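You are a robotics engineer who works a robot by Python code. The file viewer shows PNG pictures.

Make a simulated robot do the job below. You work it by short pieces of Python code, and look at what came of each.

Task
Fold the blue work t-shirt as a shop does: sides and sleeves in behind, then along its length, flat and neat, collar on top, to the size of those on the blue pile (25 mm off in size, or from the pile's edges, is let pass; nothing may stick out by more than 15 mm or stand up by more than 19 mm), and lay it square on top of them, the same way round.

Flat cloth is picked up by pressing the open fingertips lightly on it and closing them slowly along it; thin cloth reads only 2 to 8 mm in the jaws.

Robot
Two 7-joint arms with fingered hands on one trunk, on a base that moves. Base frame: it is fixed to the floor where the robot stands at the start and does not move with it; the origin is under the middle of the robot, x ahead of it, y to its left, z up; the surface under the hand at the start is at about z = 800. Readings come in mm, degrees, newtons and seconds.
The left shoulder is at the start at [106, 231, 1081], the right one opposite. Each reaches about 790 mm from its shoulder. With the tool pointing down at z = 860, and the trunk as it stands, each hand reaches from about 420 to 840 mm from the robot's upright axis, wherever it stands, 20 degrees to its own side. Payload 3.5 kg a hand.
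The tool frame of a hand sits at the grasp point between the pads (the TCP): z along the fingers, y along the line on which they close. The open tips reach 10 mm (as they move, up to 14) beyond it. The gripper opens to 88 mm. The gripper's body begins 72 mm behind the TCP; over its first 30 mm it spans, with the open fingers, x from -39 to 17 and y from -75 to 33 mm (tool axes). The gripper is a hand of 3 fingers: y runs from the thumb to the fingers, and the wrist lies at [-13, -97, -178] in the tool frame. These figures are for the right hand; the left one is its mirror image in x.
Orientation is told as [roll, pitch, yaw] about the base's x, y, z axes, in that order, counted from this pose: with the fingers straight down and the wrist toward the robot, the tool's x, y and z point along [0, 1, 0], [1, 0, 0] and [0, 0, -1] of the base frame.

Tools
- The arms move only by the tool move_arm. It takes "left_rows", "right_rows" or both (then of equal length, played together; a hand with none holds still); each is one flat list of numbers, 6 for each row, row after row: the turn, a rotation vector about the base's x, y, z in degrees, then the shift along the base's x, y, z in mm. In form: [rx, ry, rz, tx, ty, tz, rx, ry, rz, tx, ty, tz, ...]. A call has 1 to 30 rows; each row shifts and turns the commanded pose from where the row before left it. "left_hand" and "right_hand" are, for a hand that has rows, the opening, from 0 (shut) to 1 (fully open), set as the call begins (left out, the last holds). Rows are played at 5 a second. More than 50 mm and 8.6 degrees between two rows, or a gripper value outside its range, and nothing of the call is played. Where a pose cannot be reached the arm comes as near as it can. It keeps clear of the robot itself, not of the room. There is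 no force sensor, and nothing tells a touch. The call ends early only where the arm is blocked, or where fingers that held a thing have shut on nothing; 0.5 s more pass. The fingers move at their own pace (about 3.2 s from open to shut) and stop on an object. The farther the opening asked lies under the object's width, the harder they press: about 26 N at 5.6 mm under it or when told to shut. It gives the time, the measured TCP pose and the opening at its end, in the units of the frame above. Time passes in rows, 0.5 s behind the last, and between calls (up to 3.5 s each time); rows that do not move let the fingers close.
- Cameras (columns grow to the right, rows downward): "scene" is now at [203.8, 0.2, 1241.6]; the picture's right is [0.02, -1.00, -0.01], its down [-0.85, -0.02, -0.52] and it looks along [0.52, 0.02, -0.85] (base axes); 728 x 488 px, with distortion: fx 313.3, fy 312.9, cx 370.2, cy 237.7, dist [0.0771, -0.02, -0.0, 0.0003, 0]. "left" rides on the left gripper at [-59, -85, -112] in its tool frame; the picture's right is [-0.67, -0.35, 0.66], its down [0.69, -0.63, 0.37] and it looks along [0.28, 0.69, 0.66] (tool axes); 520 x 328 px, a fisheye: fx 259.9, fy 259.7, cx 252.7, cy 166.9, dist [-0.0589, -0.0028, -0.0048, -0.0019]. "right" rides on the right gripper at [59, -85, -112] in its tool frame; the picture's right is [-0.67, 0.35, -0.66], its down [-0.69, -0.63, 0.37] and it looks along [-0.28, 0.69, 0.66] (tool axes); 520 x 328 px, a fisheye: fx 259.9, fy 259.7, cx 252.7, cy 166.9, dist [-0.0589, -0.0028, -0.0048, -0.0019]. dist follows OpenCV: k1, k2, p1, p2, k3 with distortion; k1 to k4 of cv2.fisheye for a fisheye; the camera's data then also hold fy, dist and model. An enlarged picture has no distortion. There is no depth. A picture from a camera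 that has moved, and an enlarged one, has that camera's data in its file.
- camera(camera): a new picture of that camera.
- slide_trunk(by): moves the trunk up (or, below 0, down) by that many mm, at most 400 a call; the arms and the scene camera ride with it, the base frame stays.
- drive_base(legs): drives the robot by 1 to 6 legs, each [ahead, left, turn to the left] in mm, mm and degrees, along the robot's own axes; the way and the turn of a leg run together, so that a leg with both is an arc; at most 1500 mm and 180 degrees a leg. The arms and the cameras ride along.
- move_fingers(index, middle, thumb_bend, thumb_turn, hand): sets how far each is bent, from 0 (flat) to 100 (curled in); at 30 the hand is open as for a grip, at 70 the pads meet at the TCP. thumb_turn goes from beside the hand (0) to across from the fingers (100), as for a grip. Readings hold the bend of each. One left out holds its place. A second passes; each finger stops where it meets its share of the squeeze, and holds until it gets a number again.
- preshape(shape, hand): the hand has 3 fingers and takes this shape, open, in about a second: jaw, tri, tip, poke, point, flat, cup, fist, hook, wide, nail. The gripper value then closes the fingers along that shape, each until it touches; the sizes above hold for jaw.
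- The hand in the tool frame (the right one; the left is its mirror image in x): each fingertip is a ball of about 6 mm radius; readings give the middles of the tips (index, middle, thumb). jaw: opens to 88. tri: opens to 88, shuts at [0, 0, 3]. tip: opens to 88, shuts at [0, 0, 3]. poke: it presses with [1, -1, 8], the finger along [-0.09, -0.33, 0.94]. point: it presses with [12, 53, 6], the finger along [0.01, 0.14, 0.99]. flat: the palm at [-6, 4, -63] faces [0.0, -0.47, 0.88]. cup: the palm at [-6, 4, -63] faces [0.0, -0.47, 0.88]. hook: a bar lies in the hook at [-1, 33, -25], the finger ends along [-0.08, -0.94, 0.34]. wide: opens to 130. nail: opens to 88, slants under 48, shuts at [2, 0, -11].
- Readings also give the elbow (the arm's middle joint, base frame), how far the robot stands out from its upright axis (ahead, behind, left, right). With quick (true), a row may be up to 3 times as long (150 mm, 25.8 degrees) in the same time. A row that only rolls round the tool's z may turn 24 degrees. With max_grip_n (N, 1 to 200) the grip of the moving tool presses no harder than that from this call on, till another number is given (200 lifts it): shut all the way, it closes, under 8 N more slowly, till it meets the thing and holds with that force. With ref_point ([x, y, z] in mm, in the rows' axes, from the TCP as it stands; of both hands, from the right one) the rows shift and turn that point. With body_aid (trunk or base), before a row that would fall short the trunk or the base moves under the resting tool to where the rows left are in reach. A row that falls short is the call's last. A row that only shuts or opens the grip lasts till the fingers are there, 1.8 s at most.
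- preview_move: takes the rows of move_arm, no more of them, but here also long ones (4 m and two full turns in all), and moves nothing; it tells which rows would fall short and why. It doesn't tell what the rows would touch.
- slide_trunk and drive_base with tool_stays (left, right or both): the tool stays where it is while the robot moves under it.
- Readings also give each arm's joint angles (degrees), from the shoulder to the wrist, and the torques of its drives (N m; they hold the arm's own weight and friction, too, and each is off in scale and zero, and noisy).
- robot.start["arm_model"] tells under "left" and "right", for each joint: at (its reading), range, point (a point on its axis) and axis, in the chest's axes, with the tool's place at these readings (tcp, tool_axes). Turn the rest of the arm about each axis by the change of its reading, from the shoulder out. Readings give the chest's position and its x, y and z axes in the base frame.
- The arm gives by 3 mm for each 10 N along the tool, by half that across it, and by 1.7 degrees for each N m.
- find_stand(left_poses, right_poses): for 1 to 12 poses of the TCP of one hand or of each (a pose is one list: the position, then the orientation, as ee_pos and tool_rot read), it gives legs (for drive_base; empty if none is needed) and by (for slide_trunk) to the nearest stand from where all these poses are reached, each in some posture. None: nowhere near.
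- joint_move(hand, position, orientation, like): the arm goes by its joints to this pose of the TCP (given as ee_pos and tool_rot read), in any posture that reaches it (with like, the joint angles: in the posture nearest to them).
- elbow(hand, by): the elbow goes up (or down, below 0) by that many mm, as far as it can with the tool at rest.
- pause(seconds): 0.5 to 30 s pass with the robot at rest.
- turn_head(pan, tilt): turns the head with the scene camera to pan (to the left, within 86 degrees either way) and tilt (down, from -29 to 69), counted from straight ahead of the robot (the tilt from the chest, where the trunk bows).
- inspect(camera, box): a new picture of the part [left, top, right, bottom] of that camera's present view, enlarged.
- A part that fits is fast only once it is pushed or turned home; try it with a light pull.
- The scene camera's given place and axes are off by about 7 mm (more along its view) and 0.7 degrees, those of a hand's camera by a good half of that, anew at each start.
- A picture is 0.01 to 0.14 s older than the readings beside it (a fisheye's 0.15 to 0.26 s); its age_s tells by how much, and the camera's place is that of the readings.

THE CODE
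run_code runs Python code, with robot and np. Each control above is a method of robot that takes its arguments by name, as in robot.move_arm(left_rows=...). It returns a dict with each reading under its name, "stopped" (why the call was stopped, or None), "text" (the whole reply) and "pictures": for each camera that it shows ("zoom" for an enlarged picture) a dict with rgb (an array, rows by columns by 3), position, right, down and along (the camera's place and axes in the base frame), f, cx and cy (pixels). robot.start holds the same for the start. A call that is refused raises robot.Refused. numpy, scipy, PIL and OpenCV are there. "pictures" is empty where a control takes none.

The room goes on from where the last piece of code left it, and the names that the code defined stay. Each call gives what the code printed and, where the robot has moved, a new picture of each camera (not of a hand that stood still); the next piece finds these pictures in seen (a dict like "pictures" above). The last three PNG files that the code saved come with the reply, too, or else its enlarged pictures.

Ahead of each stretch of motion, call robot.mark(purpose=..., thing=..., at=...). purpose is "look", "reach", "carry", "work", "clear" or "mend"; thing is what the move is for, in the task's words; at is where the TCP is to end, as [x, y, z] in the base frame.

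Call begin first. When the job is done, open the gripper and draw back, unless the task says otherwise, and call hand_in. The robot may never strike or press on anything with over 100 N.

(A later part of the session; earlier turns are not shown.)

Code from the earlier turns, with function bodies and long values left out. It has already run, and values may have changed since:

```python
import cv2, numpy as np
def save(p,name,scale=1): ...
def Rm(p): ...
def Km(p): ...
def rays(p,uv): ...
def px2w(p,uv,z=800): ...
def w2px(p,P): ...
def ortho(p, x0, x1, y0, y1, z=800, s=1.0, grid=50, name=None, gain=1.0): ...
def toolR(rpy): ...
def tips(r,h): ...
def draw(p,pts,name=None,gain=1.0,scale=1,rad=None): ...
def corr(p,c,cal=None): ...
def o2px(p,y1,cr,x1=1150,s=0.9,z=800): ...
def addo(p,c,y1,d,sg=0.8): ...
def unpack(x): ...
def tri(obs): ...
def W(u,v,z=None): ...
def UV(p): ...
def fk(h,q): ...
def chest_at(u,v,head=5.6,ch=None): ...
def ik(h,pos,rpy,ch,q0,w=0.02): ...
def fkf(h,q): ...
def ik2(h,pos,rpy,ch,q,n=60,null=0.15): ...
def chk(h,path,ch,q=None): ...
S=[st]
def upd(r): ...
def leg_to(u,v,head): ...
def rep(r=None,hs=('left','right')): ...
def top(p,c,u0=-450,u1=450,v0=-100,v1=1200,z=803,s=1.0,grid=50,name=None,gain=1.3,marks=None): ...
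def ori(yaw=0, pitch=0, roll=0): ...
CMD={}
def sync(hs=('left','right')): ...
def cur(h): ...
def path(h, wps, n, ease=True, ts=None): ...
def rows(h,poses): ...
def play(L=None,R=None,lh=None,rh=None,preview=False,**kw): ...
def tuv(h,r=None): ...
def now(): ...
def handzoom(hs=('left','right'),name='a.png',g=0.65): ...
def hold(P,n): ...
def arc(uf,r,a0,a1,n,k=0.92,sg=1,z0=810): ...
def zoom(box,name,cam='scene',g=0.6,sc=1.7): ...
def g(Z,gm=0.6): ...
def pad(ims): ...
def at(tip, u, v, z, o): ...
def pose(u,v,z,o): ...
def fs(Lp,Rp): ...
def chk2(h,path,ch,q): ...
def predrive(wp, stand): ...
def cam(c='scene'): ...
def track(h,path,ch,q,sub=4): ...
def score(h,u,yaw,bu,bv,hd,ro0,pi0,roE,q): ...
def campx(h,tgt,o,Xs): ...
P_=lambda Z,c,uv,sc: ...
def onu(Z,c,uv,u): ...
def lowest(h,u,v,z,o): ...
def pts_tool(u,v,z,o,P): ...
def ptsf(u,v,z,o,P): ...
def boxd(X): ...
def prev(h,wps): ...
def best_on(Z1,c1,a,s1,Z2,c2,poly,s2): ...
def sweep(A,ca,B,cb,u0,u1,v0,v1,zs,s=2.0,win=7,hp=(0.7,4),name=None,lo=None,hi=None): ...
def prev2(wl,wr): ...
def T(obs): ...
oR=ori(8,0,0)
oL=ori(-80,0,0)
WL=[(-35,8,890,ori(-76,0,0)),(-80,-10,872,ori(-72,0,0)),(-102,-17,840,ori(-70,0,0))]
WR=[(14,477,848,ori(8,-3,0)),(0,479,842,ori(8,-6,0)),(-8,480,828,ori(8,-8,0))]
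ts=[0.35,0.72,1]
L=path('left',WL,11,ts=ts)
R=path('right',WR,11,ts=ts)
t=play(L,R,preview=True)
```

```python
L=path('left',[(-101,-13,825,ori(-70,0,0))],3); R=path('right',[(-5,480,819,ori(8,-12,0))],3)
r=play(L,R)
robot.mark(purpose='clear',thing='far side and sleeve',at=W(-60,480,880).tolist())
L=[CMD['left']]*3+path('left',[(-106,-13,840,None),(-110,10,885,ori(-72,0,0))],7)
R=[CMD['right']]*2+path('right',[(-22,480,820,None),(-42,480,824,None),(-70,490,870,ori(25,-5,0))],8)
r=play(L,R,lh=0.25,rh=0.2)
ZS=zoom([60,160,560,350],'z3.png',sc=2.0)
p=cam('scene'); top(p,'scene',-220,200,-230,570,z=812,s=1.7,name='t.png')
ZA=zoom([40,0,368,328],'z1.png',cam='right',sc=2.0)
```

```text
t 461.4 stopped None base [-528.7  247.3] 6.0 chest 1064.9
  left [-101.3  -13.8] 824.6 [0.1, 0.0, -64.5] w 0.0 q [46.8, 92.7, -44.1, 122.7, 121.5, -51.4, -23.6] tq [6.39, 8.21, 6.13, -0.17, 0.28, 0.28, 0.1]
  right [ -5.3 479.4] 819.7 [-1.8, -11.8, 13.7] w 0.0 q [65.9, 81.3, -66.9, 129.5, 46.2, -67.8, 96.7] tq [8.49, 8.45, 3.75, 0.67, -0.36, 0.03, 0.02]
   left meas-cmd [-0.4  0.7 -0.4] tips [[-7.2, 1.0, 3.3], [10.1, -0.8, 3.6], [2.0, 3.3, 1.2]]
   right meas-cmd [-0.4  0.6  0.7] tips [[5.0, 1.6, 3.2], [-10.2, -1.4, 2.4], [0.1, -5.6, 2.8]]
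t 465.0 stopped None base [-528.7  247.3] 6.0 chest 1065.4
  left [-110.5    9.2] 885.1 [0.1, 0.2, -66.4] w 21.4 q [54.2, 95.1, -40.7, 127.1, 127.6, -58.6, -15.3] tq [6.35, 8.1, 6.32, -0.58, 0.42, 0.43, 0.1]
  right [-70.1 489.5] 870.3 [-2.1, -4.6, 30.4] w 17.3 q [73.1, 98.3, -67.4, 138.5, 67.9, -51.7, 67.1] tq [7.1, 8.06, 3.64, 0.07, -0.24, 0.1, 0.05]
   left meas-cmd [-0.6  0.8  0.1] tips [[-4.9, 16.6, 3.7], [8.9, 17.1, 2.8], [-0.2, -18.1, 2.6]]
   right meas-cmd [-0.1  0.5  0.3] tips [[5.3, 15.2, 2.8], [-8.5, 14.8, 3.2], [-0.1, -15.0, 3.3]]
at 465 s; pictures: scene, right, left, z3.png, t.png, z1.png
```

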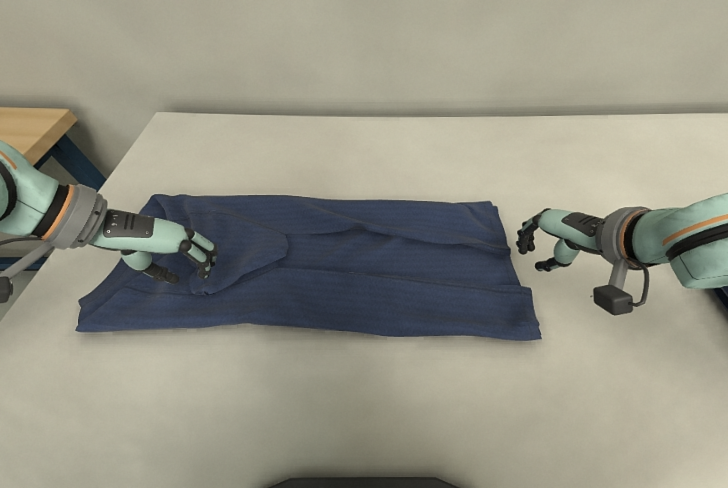

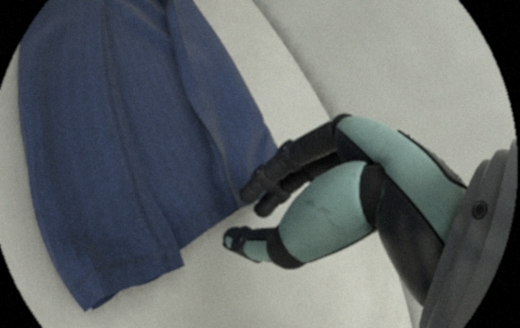

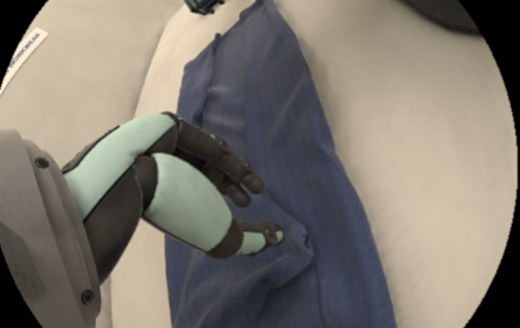

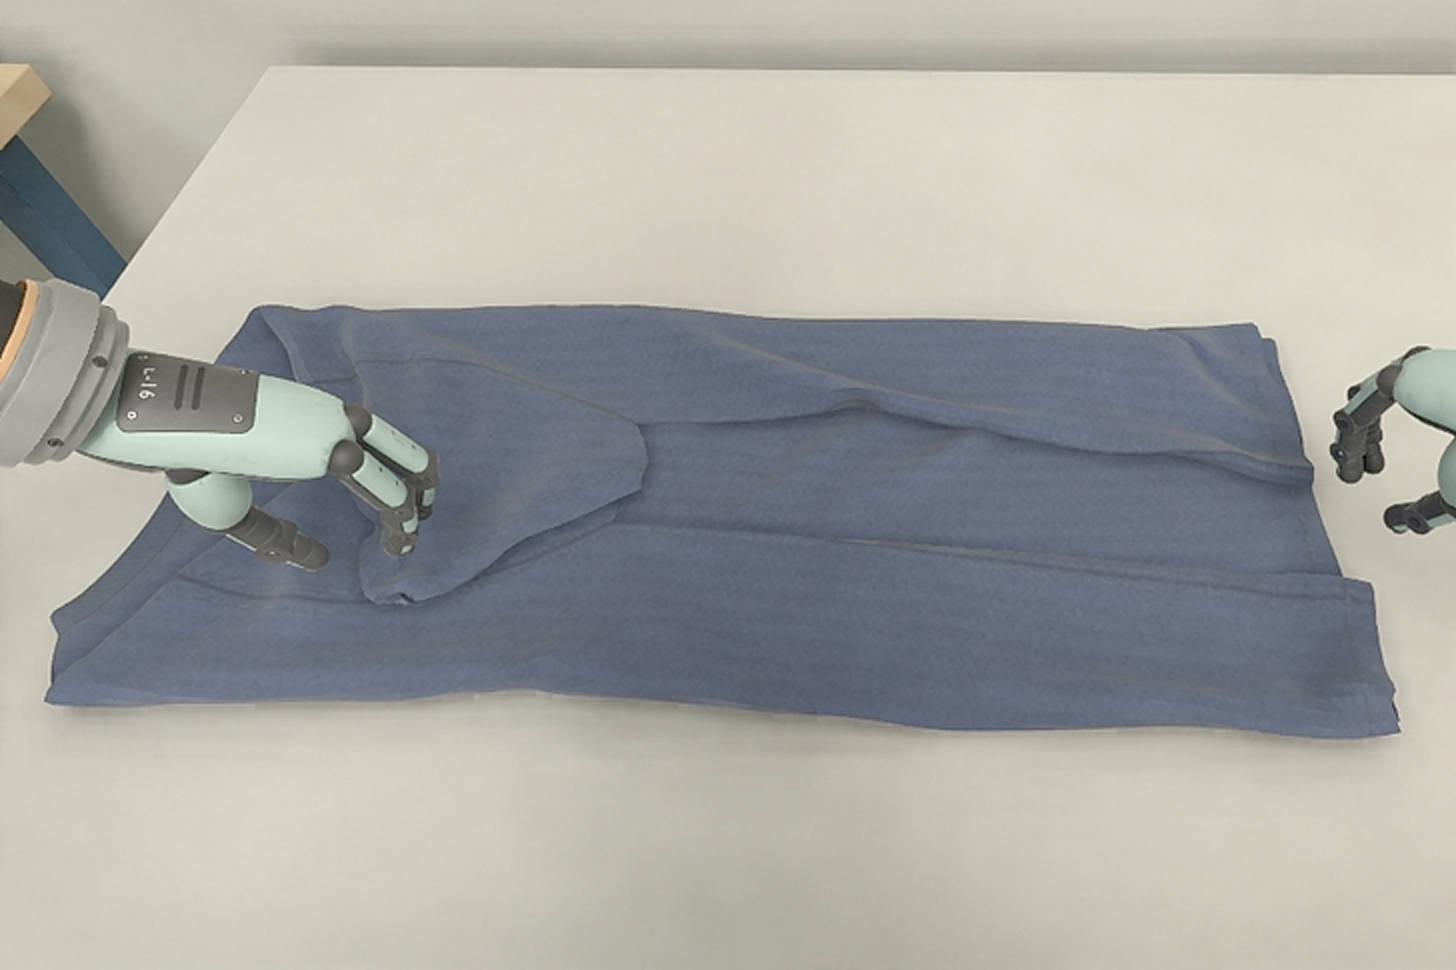

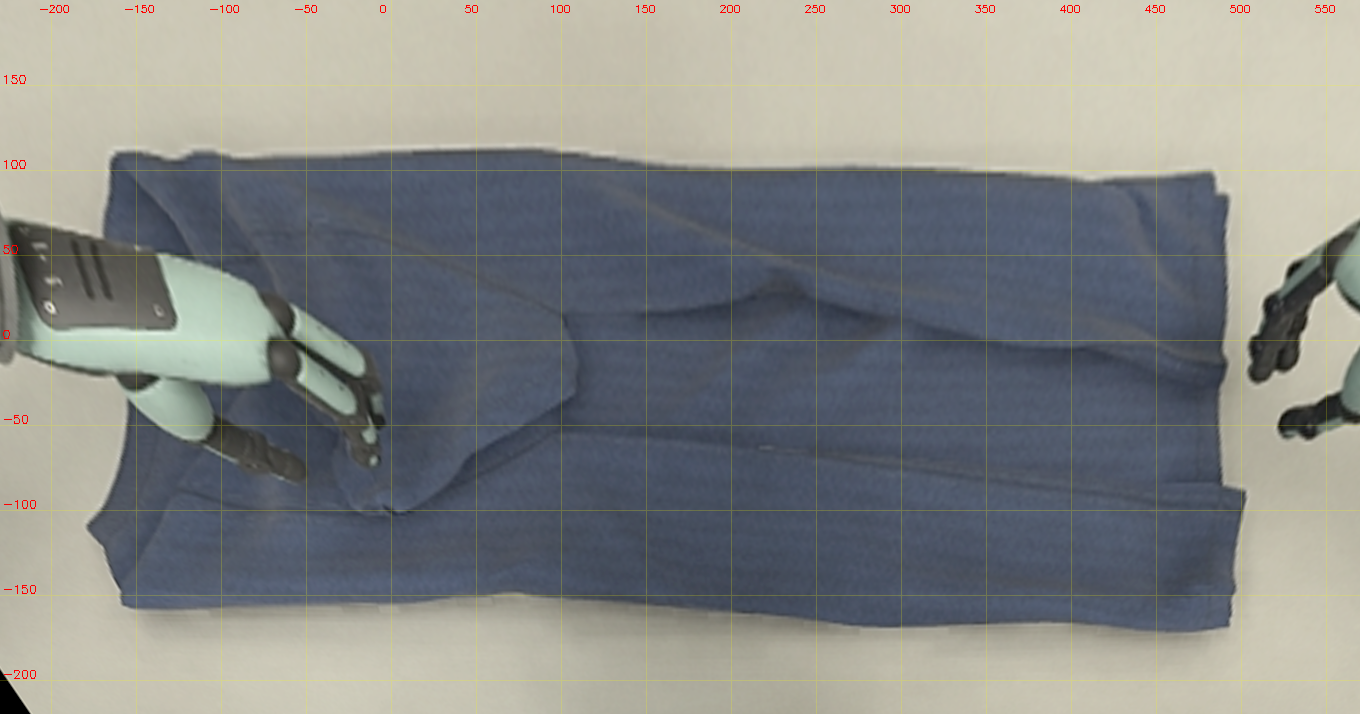

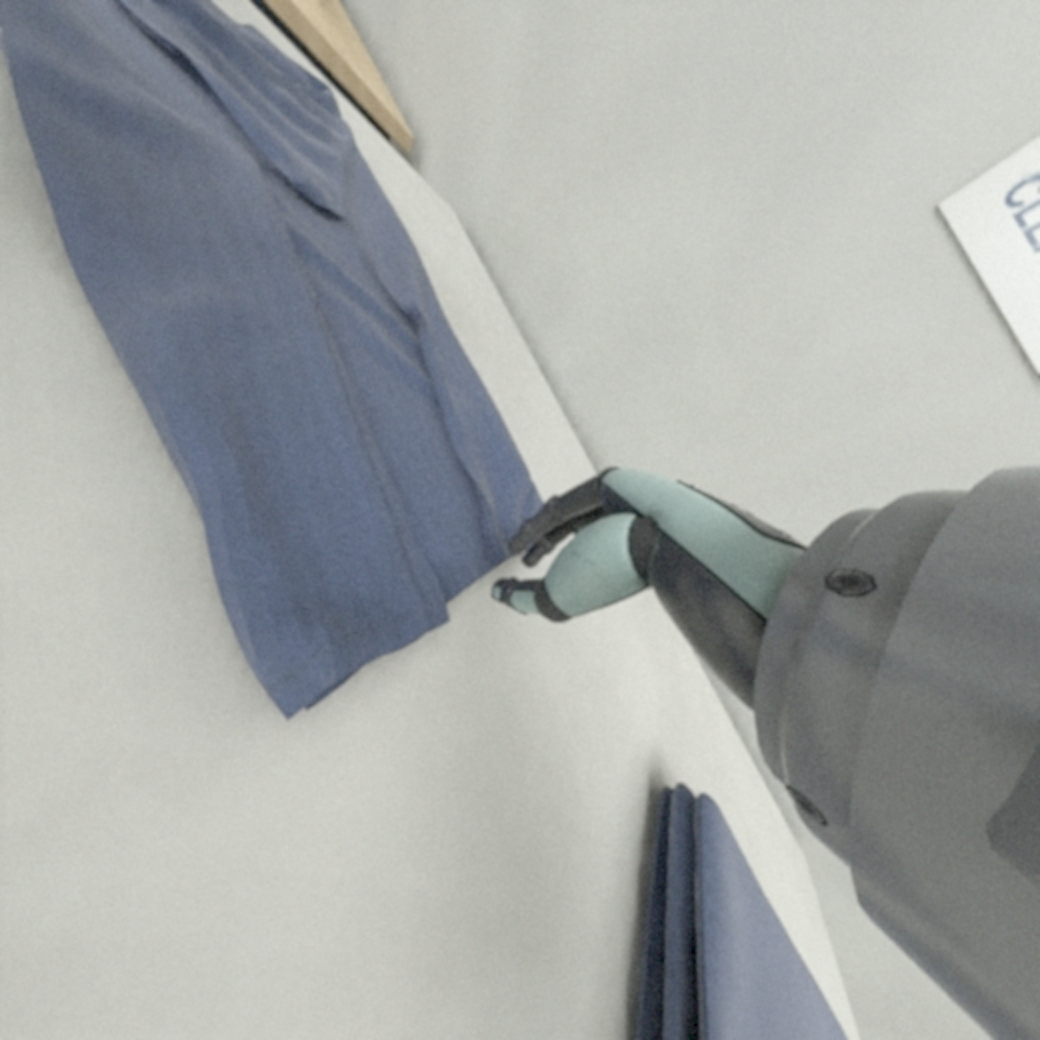

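```python
stand=(-560,450,5.6)
wl=predrive((68,455,885,ori(-85,0,0)),stand)
WL=[wl]; WR=[(-138,520,875,ori(82,0,0))]
L=path('left',WL,11); R=path('right',WR,11)
t=play(L,R,preview=True)
robot.mark(purpose='reach',thing='hem corners of the blue work t-shirt',at=W(-138,520,875).tolist())
if 'every row' in t['text']:
    r=play(L,R,lh=0.42,rh=0.42)
    ZS=zoom([60,170,300,345],'z3.png',sc=2.0)
    p=cam('scene'); top(p,'scene',-220,200,-230,570,z=812,s=1.7,name='t.png')
```

```text
left_rows 11 max step 36.7 1.5
right_rows 11 max step 8.6 6.6
every row is in reach
left fingertips at the last pose, as now bent (base frame): [[756.0, -184.0, 881.0], [770.0, -181.0, 882.0], [755.0, -148.0, 882.0]]
right fingertips at the last pose, as now bent (base frame): [[545.0, -445.0, 872.0], [559.0, -446.0, 872.0], [549.0, -476.0, 872.0]]
t 468.2 stopped None base [-528.7  247.3] 6.0 chest 1065.3
  left [ 99.7 246.7] 885.1 [-0.1, -0.2, -78.9] w 35.4 q [91.0, 30.1, -54.2, 58.0, 122.8, -83.9, -19.7] tq [14.88, 4.55, 5.84, 1.33, 0.42, 0.35, 0.13]
  right [-138.1  520.6] 875.2 [0.1, -0.1, 87.6] w 36.1 q [71.7, 106.4, -68.1, 127.0, 144.9, -55.4, -45.7] tq [6.26, 8.33, 3.67, -0.5, 0.26, 0.25, 0.03]
   left meas-cmd [0.2 1.2 0.1] tips [[-5.2, 24.1, 3.9], [8.7, 24.2, 3.2], [0.2, -24.9, 3.1]]
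   right meas-cmd [-0.  -0.6  0.2] tips [[5.3, 23.5, 3.2], [-8.7, 24.3, 3.0], [-0.1, -25.0, 3.1]]
at 468 s; pictures: scene, right, left, z3.png, t.png
```

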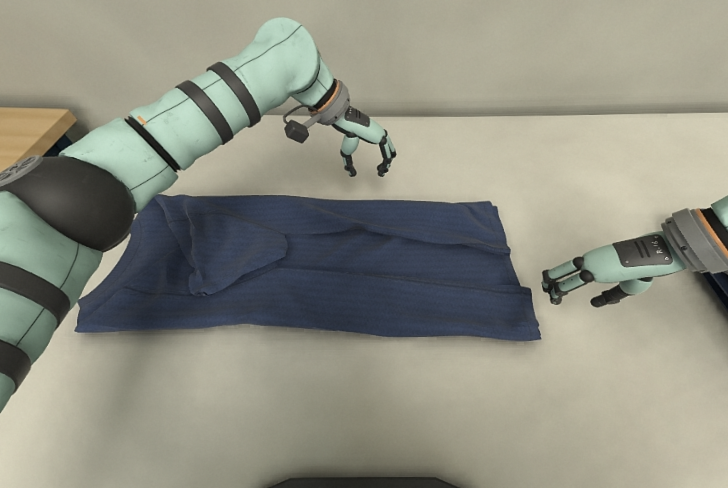

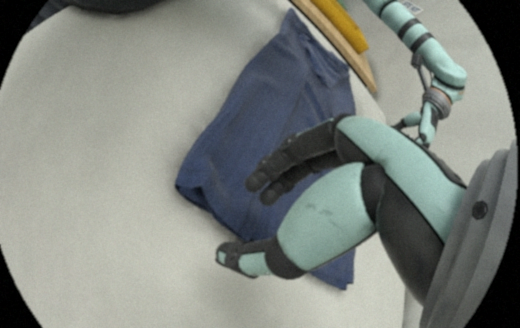

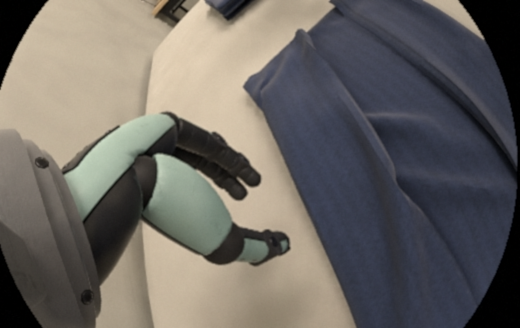

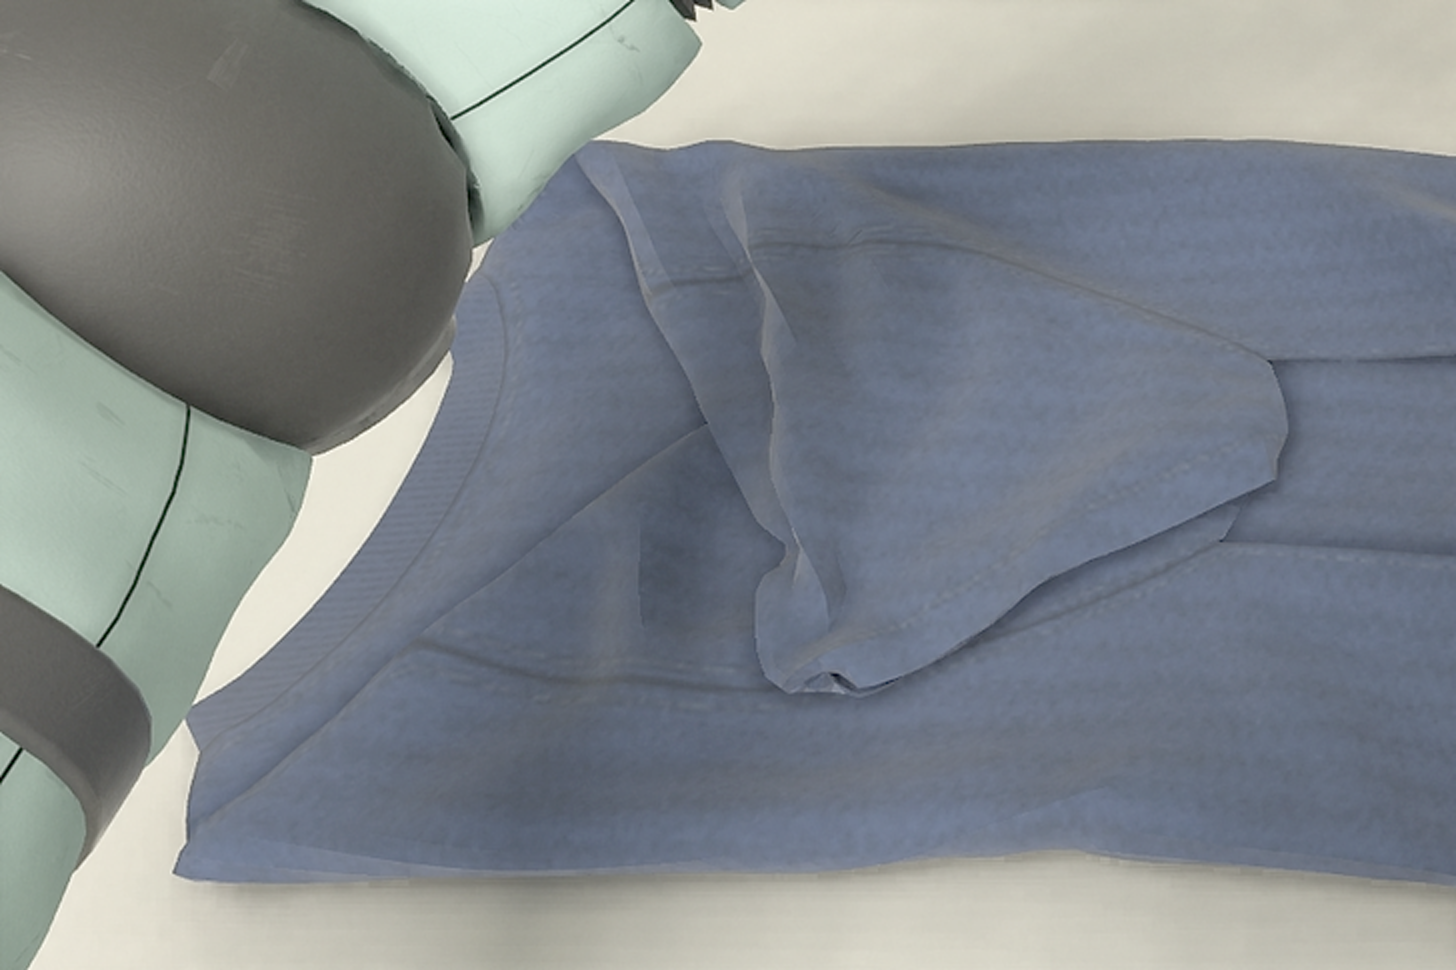

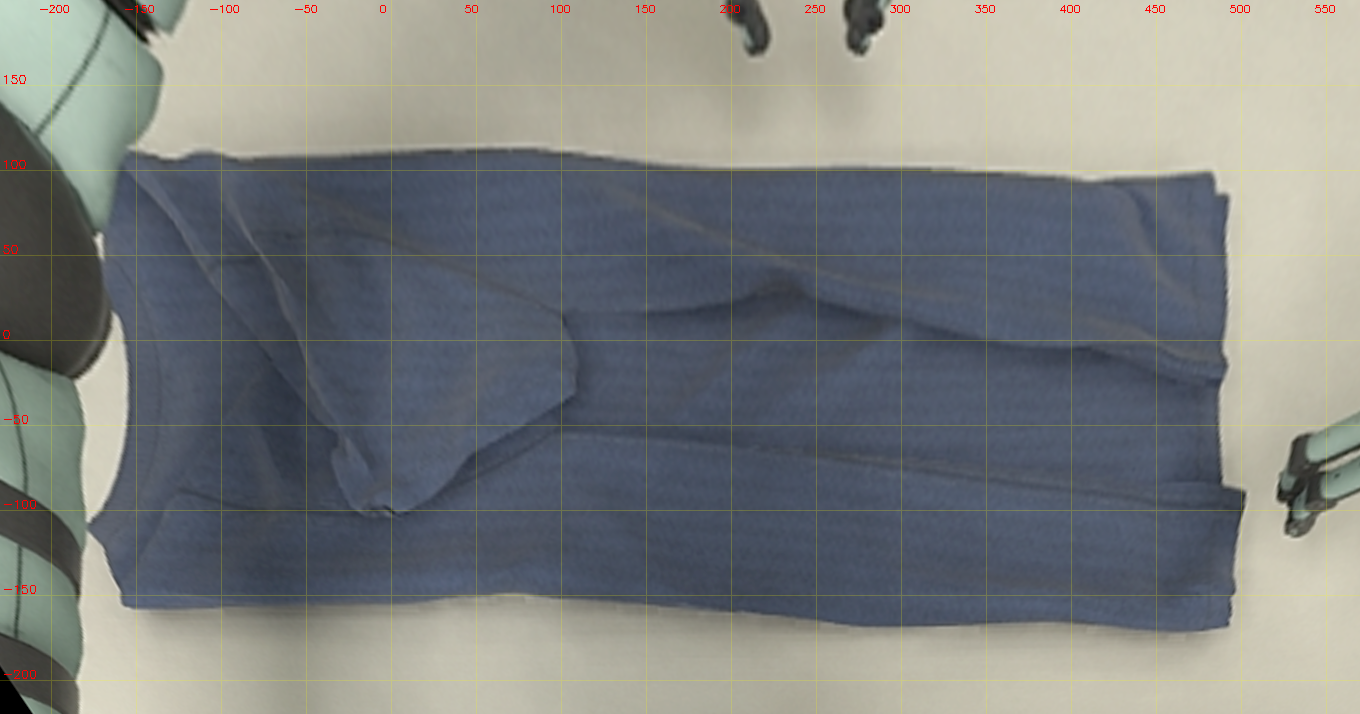

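```python
ZSa=ZS
ZA=zoom([265,5,365,105],'z1.png',cam='right',sc=2.4)
ZL_=zoom([330,90,520,328],'z2.png',cam='left',sc=2.0)
```

```text
at 468 s; pictures: z1.png, z2.png
```

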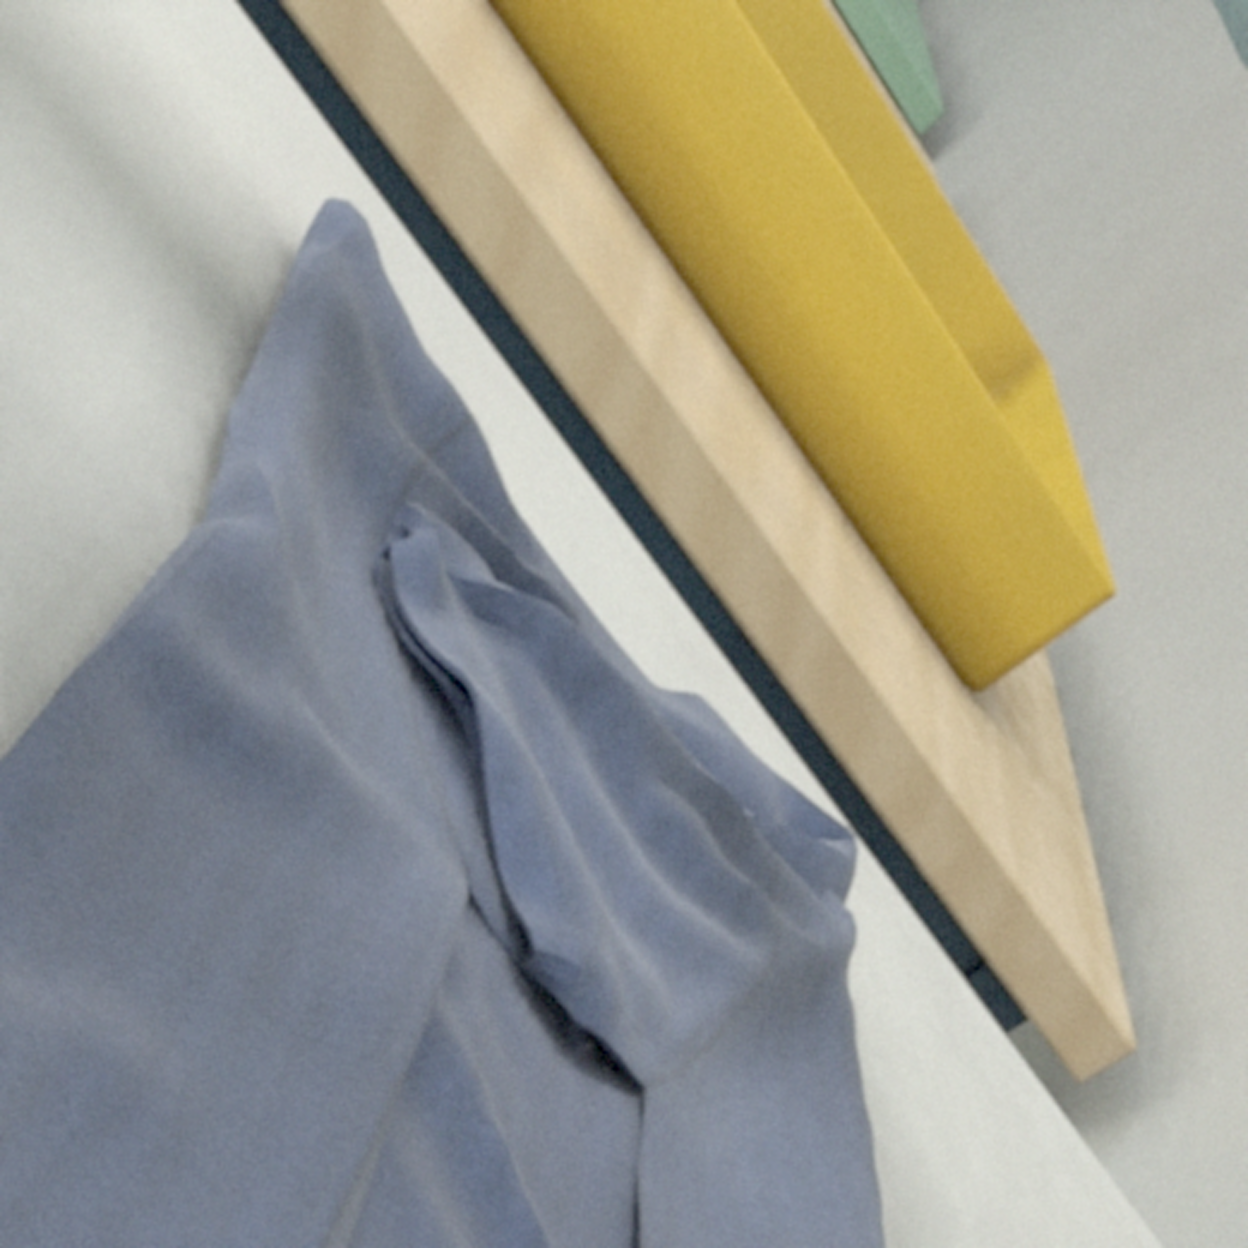

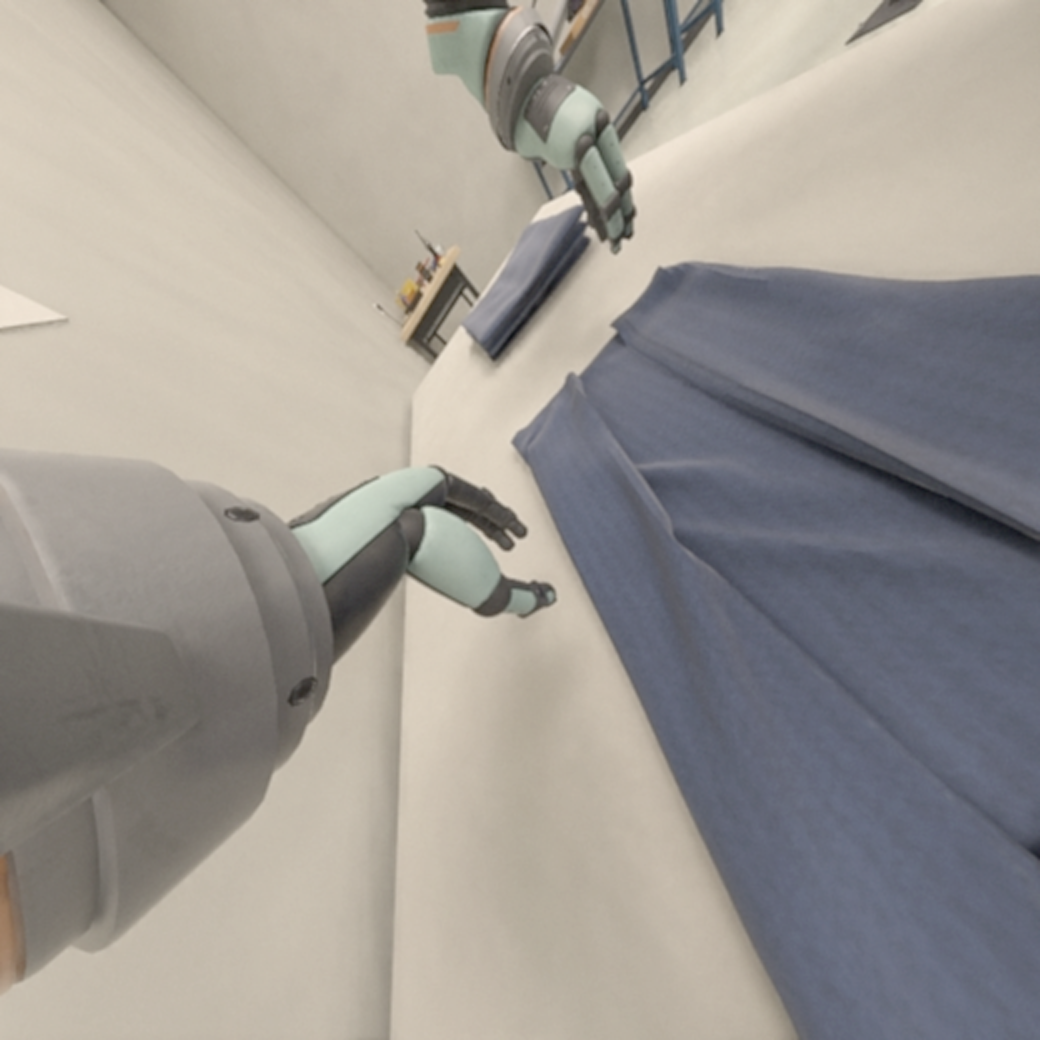

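```python
T([P_(ZSa,'scene',(792,692),2),P_(ZA,'right',(412,505),2.4)])
T([P_(ZSa,'scene',(835,675),2),P_(ZA,'right',(402,532),2.4)])
T([P_(ZSa,'scene',(748,250),2),P_(ZA,'right',(750,812),2.4)])
T([P_(ZSa,'scene',(720,141),2),P_(ZA,'right',(848,915),2.4)])
T([P_(ZSa,'scene',(1276,479),2),P_(ZA,'right',(528,955),2.4)])
T([P_(ZSa,'scene',(1270,360),2),P_(ZA,'right',(643,1085),2.4)])
T([P_(ZSa,'scene',(1222,541),2),P_(ZA,'right',(470,900),2.4)])
T([P_(ZSa,'scene',(175,873),2),P_(ZA,'right',(335,200),2.4)])
T([P_(ZSa,'scene',(770,400),2),P_(ZA,'right',(650,700),2.4)])
T([P_(ZSa,'scene',(590,142),2),P_(ZA,'right',(853,840),2.4)])
```

```text
[-107.8   -6.8] 823.9 [1.4, 1.4]
[-104.2    2.6] 821.8 [0.9, 0.9]
[ 36.8 -66.1] 831.3 [4.5, 4.5]
[ 92.  -95.9] 827.3 [2.1, 2.1]
[-35.7 111.4] 817.0 [0.6, 0.6]
[ 11.6 101.2] 814.3 [0.4, 0.4]
[-50.9  96.3] 809.1 [0.9, 0.9]
[-158.7 -149.9] 819.8 [0.4, 0.4]
[-19.1 -39. ] 832.9 [0.9, 0.9]
[  87.9 -135.8] 831.8 [1.3, 1.3]
at 468 s; pictures: none, as the robot has not moved
```

```python
robot.mark(purpose='reach',thing='hem corners of the blue work t-shirt',at=W(68,455,885).tolist())
r=upd(robot.drive_base(legs=[leg_to(*stand)],tool_stays='right')); sync(); rep()
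ZS=zoom([330,185,460,345],'z3.png',sc=2.2)
ZA=zoom([150,140,290,280],'z1.png',cam='right',sc=2.2)
ZL_=zoom([220,140,400,320],'z2.png',cam='left',sc=2.0)
```

```text
t 473.0 stopped None base [-560.1  445.5] 5.4 chest 1065.3
  left [ 67.3 455. ] 884.7 [-0.2, -0.2, -79.5] w 35.4 q [91.0, 30.1, -54.3, 58.2, 122.7, -83.9, -19.5] tq [15.27, 4.49, 5.75, 1.55, 0.42, 0.35, 0.18]
  right [-137.4  521.4] 875.1 [0.2, 0.0, 87.6] w 36.1 q [91.9, 68.5, -75.8, 125.2, 109.1, -52.7, 6.4] tq [10.93, 5.73, 4.11, 0.14, -0.01, 0.44, 0.04]
at 473 s; pictures: scene, left, z3.png, z1.png, z2.png
```

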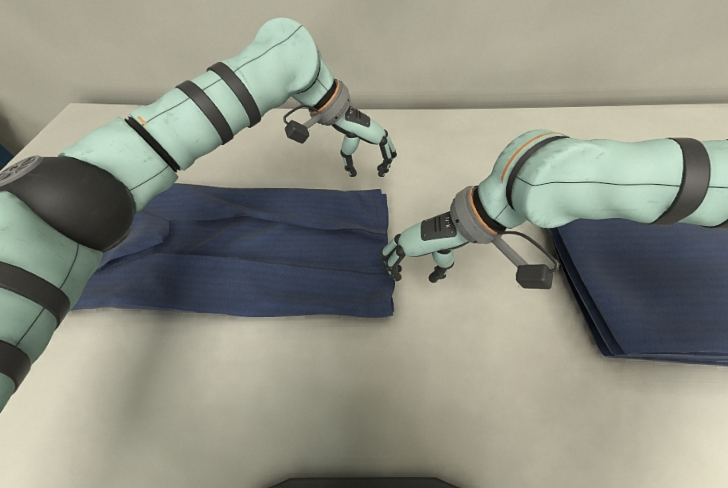

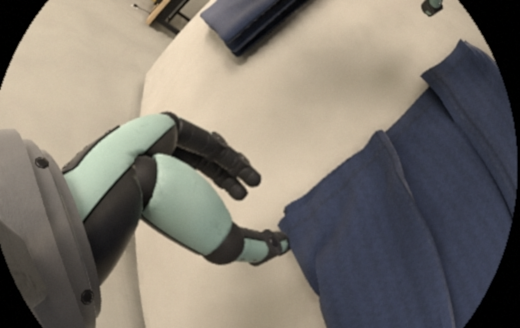

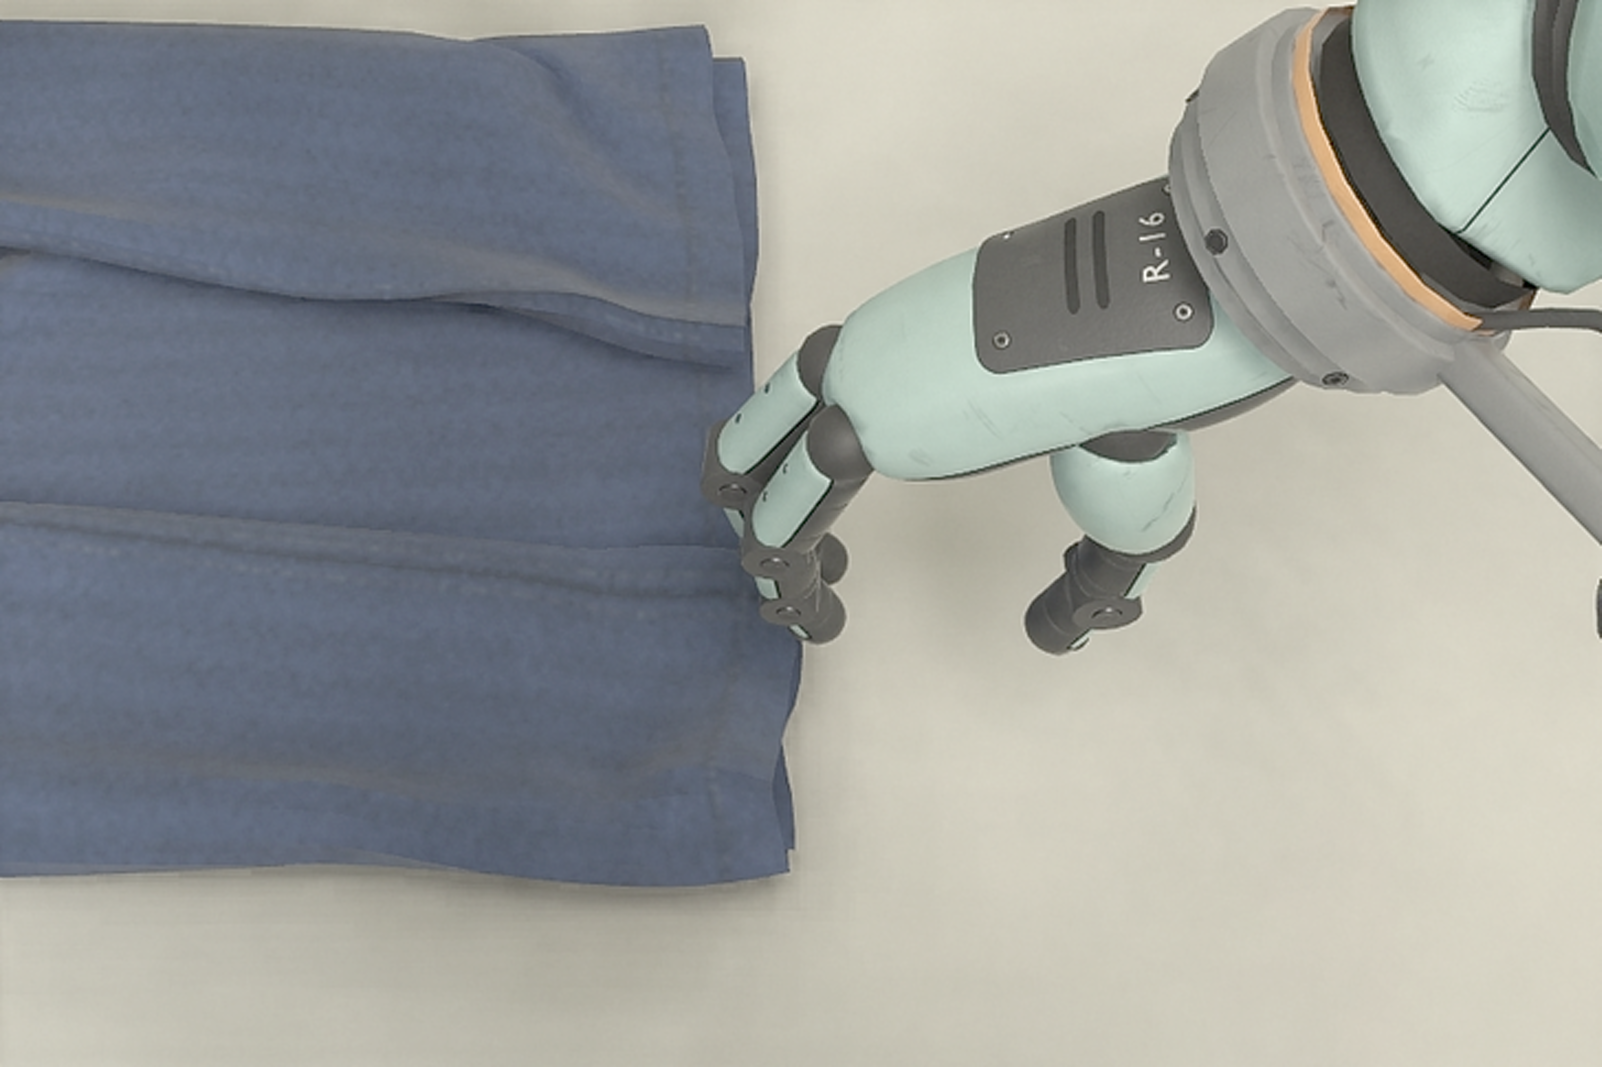

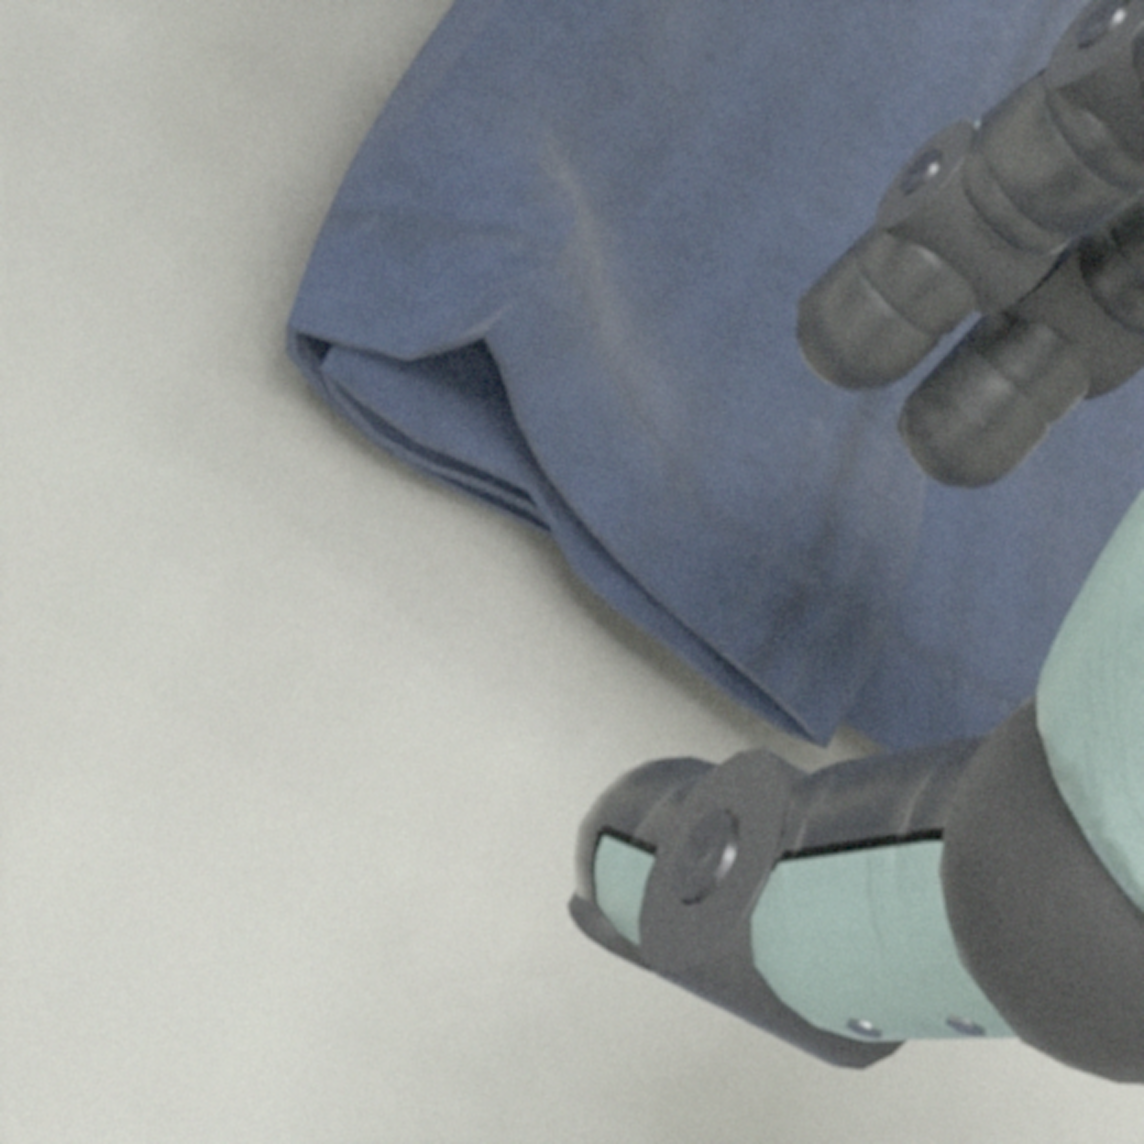

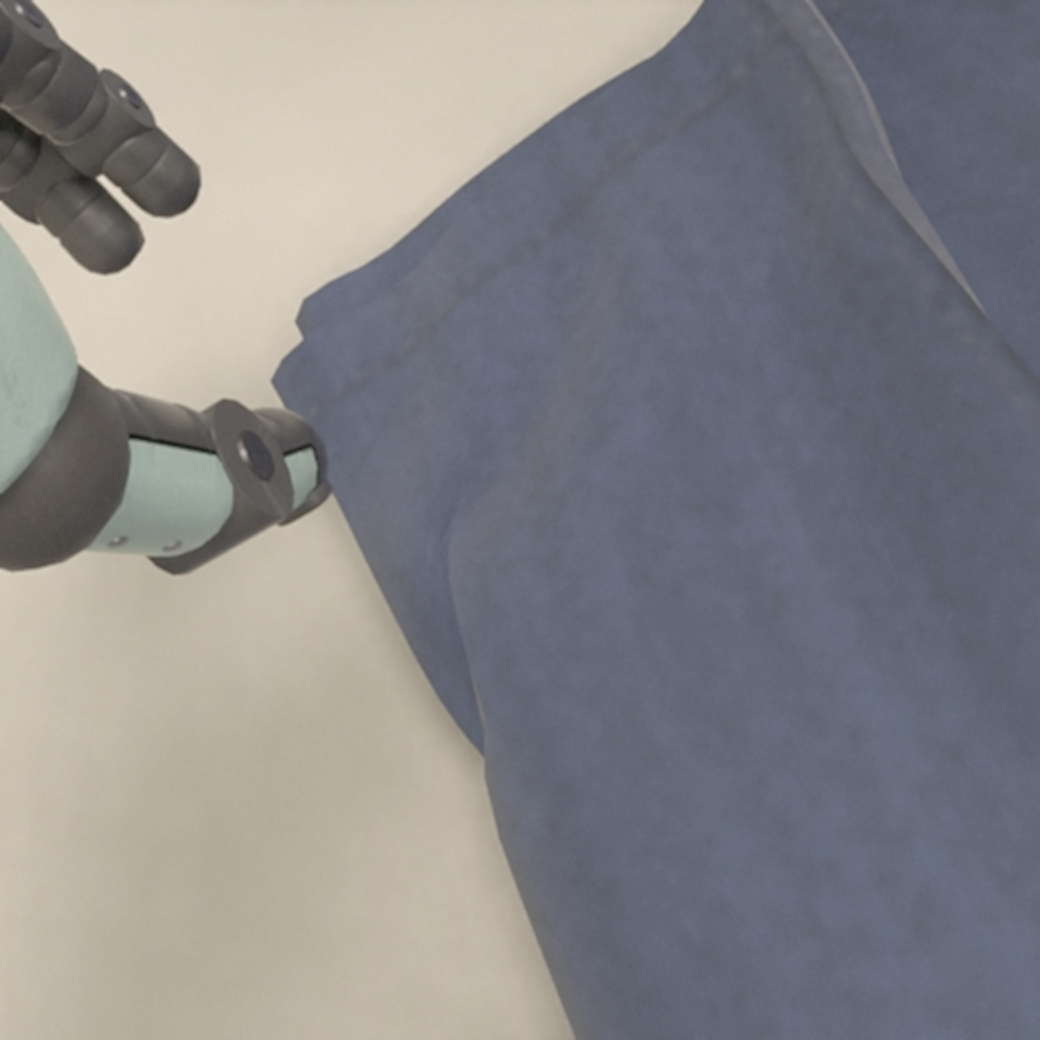

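```python
T([P_(ZS,'scene',(787,872),2.2),P_(ZA,'right',(290,330),2.2)])
T([P_(ZS,'scene',(783,742),2.2),P_(ZA,'right',(487,337),2.2)])
T([P_(ZS,'scene',(744,58),2.2),P_(ZL_,'left',(302,302),2.0)])
T([P_(ZS,'scene',(706,25),2.2),P_(ZL_,'left',(272,380),2.0)])
for uv in [(290,357),(360,430),(450,485),(545,530)]:
    for z in (802,806,810):
        X=px2w(corr(ZA,'right'),[np.array(uv)/2.2],z)[0]; print(uv,z,UV(X).round(1),end=' | ')
    print()
for uv in [(395,243),(470,183),(560,115)]:
    X=px2w(corr(ZL_,'left'),[np.array(uv)/2.0],806)[0]; print(uv,UV(X).round(1))
```

```text
[-168.7  492.5] 812.6 [0.7, 0.7]
[-152.2  491.9] 834.4 [3.4, 3.4]
[ 83.2 492.5] 813.5 [0.2, 0.2]
[ 96.8 481.7] 813.8 [0.1, 0.1]
(290, 357) 802 [-164.1  488.6] | (290, 357) 806 [-165.   490.9] | (290, 357) 810 [-166.   493.2] | 
(360, 430) 802 [-153.3  491.4] | (360, 430) 806 [-154.5  493.7] | (360, 430) 810 [-155.6  495.9] | 
(450, 485) 802 [-140.9  491. ] | (450, 485) 806 [-142.4  493.3] | (450, 485) 810 [-143.9  495.5] | 
(545, 530) 802 [-127.9  489.1] | (545, 530) 806 [-129.6  491.4] | (545, 530) 810 [-131.4  493.7] | 
(395, 243) [ 61.4 494.8]
(470, 183) [ 41.3 495.2]
(560, 115) [ 19.2 495. ]
at 473 s; pictures: none, as the robot has not moved
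```

```python
oL=ori(-88,0,4); oR=ori(88,0,4)
robot.mark(purpose='reach',thing='hem corners of the blue work t-shirt',at=W(-149,480,810).tolist())
WL=[(66,478,840,oL),(66,480,810.3,oL)]; WR=[(-149,484,845,oR),(-149,480,810.3,oR)]
L=path('left',WL,7); R=path('right',WR,7)
r=play(L,R,lh=0.3,rh=0.3)
handzoom()
print(tuv('right'),tips(S[0],'right')[:,2]); print(tuv('left'),tips(S[0],'left')[:,2])
```

```text
t 474.9 stopped None base [-560.1  445.4] 5.4 chest 1065.6
  left [ 65.7 480.3] 811.7 [0.2, 4.0, -82.2] w 24.8 q [88.7, 20.5, -56.4, 47.3, 117.0, -81.3, -27.4] tq [13.46, 3.13, 3.75, 0.89, 0.22, -0.09, 0.1]
  right [-149.8  480.1] 812.1 [0.2, -3.9, 93.6] w 27.5 q [83.5, 58.6, -77.6, 121.2, 98.2, -46.2, 1.3] tq [9.99, 4.66, 3.3, 0.5, 0.06, 0.14, -0.01]
   left meas-cmd [-0.2 -0.3  1.4] tips [[-4.9, 19.2, 4.6], [8.7, 19.3, 4.1], [-0.1, -20.1, 3.1]]
   right meas-cmd [-0.8 -0.2  1.8] tips [[5.7, 19.2, 3.4], [-8.8, 19.6, 2.9], [-0.6, -19.3, 2.2]]
[[-154.8  460.5]
 [-140.3  460.6]
 [-149.8  499.2]] [810.  810.5 808.6]
[[ 61.6 499.3]
 [ 75.2 498.9]
 [ 64.9 460.1]] [805.8 806.3 810. ]
at 475 s; pictures: scene, right, left, a.png
```

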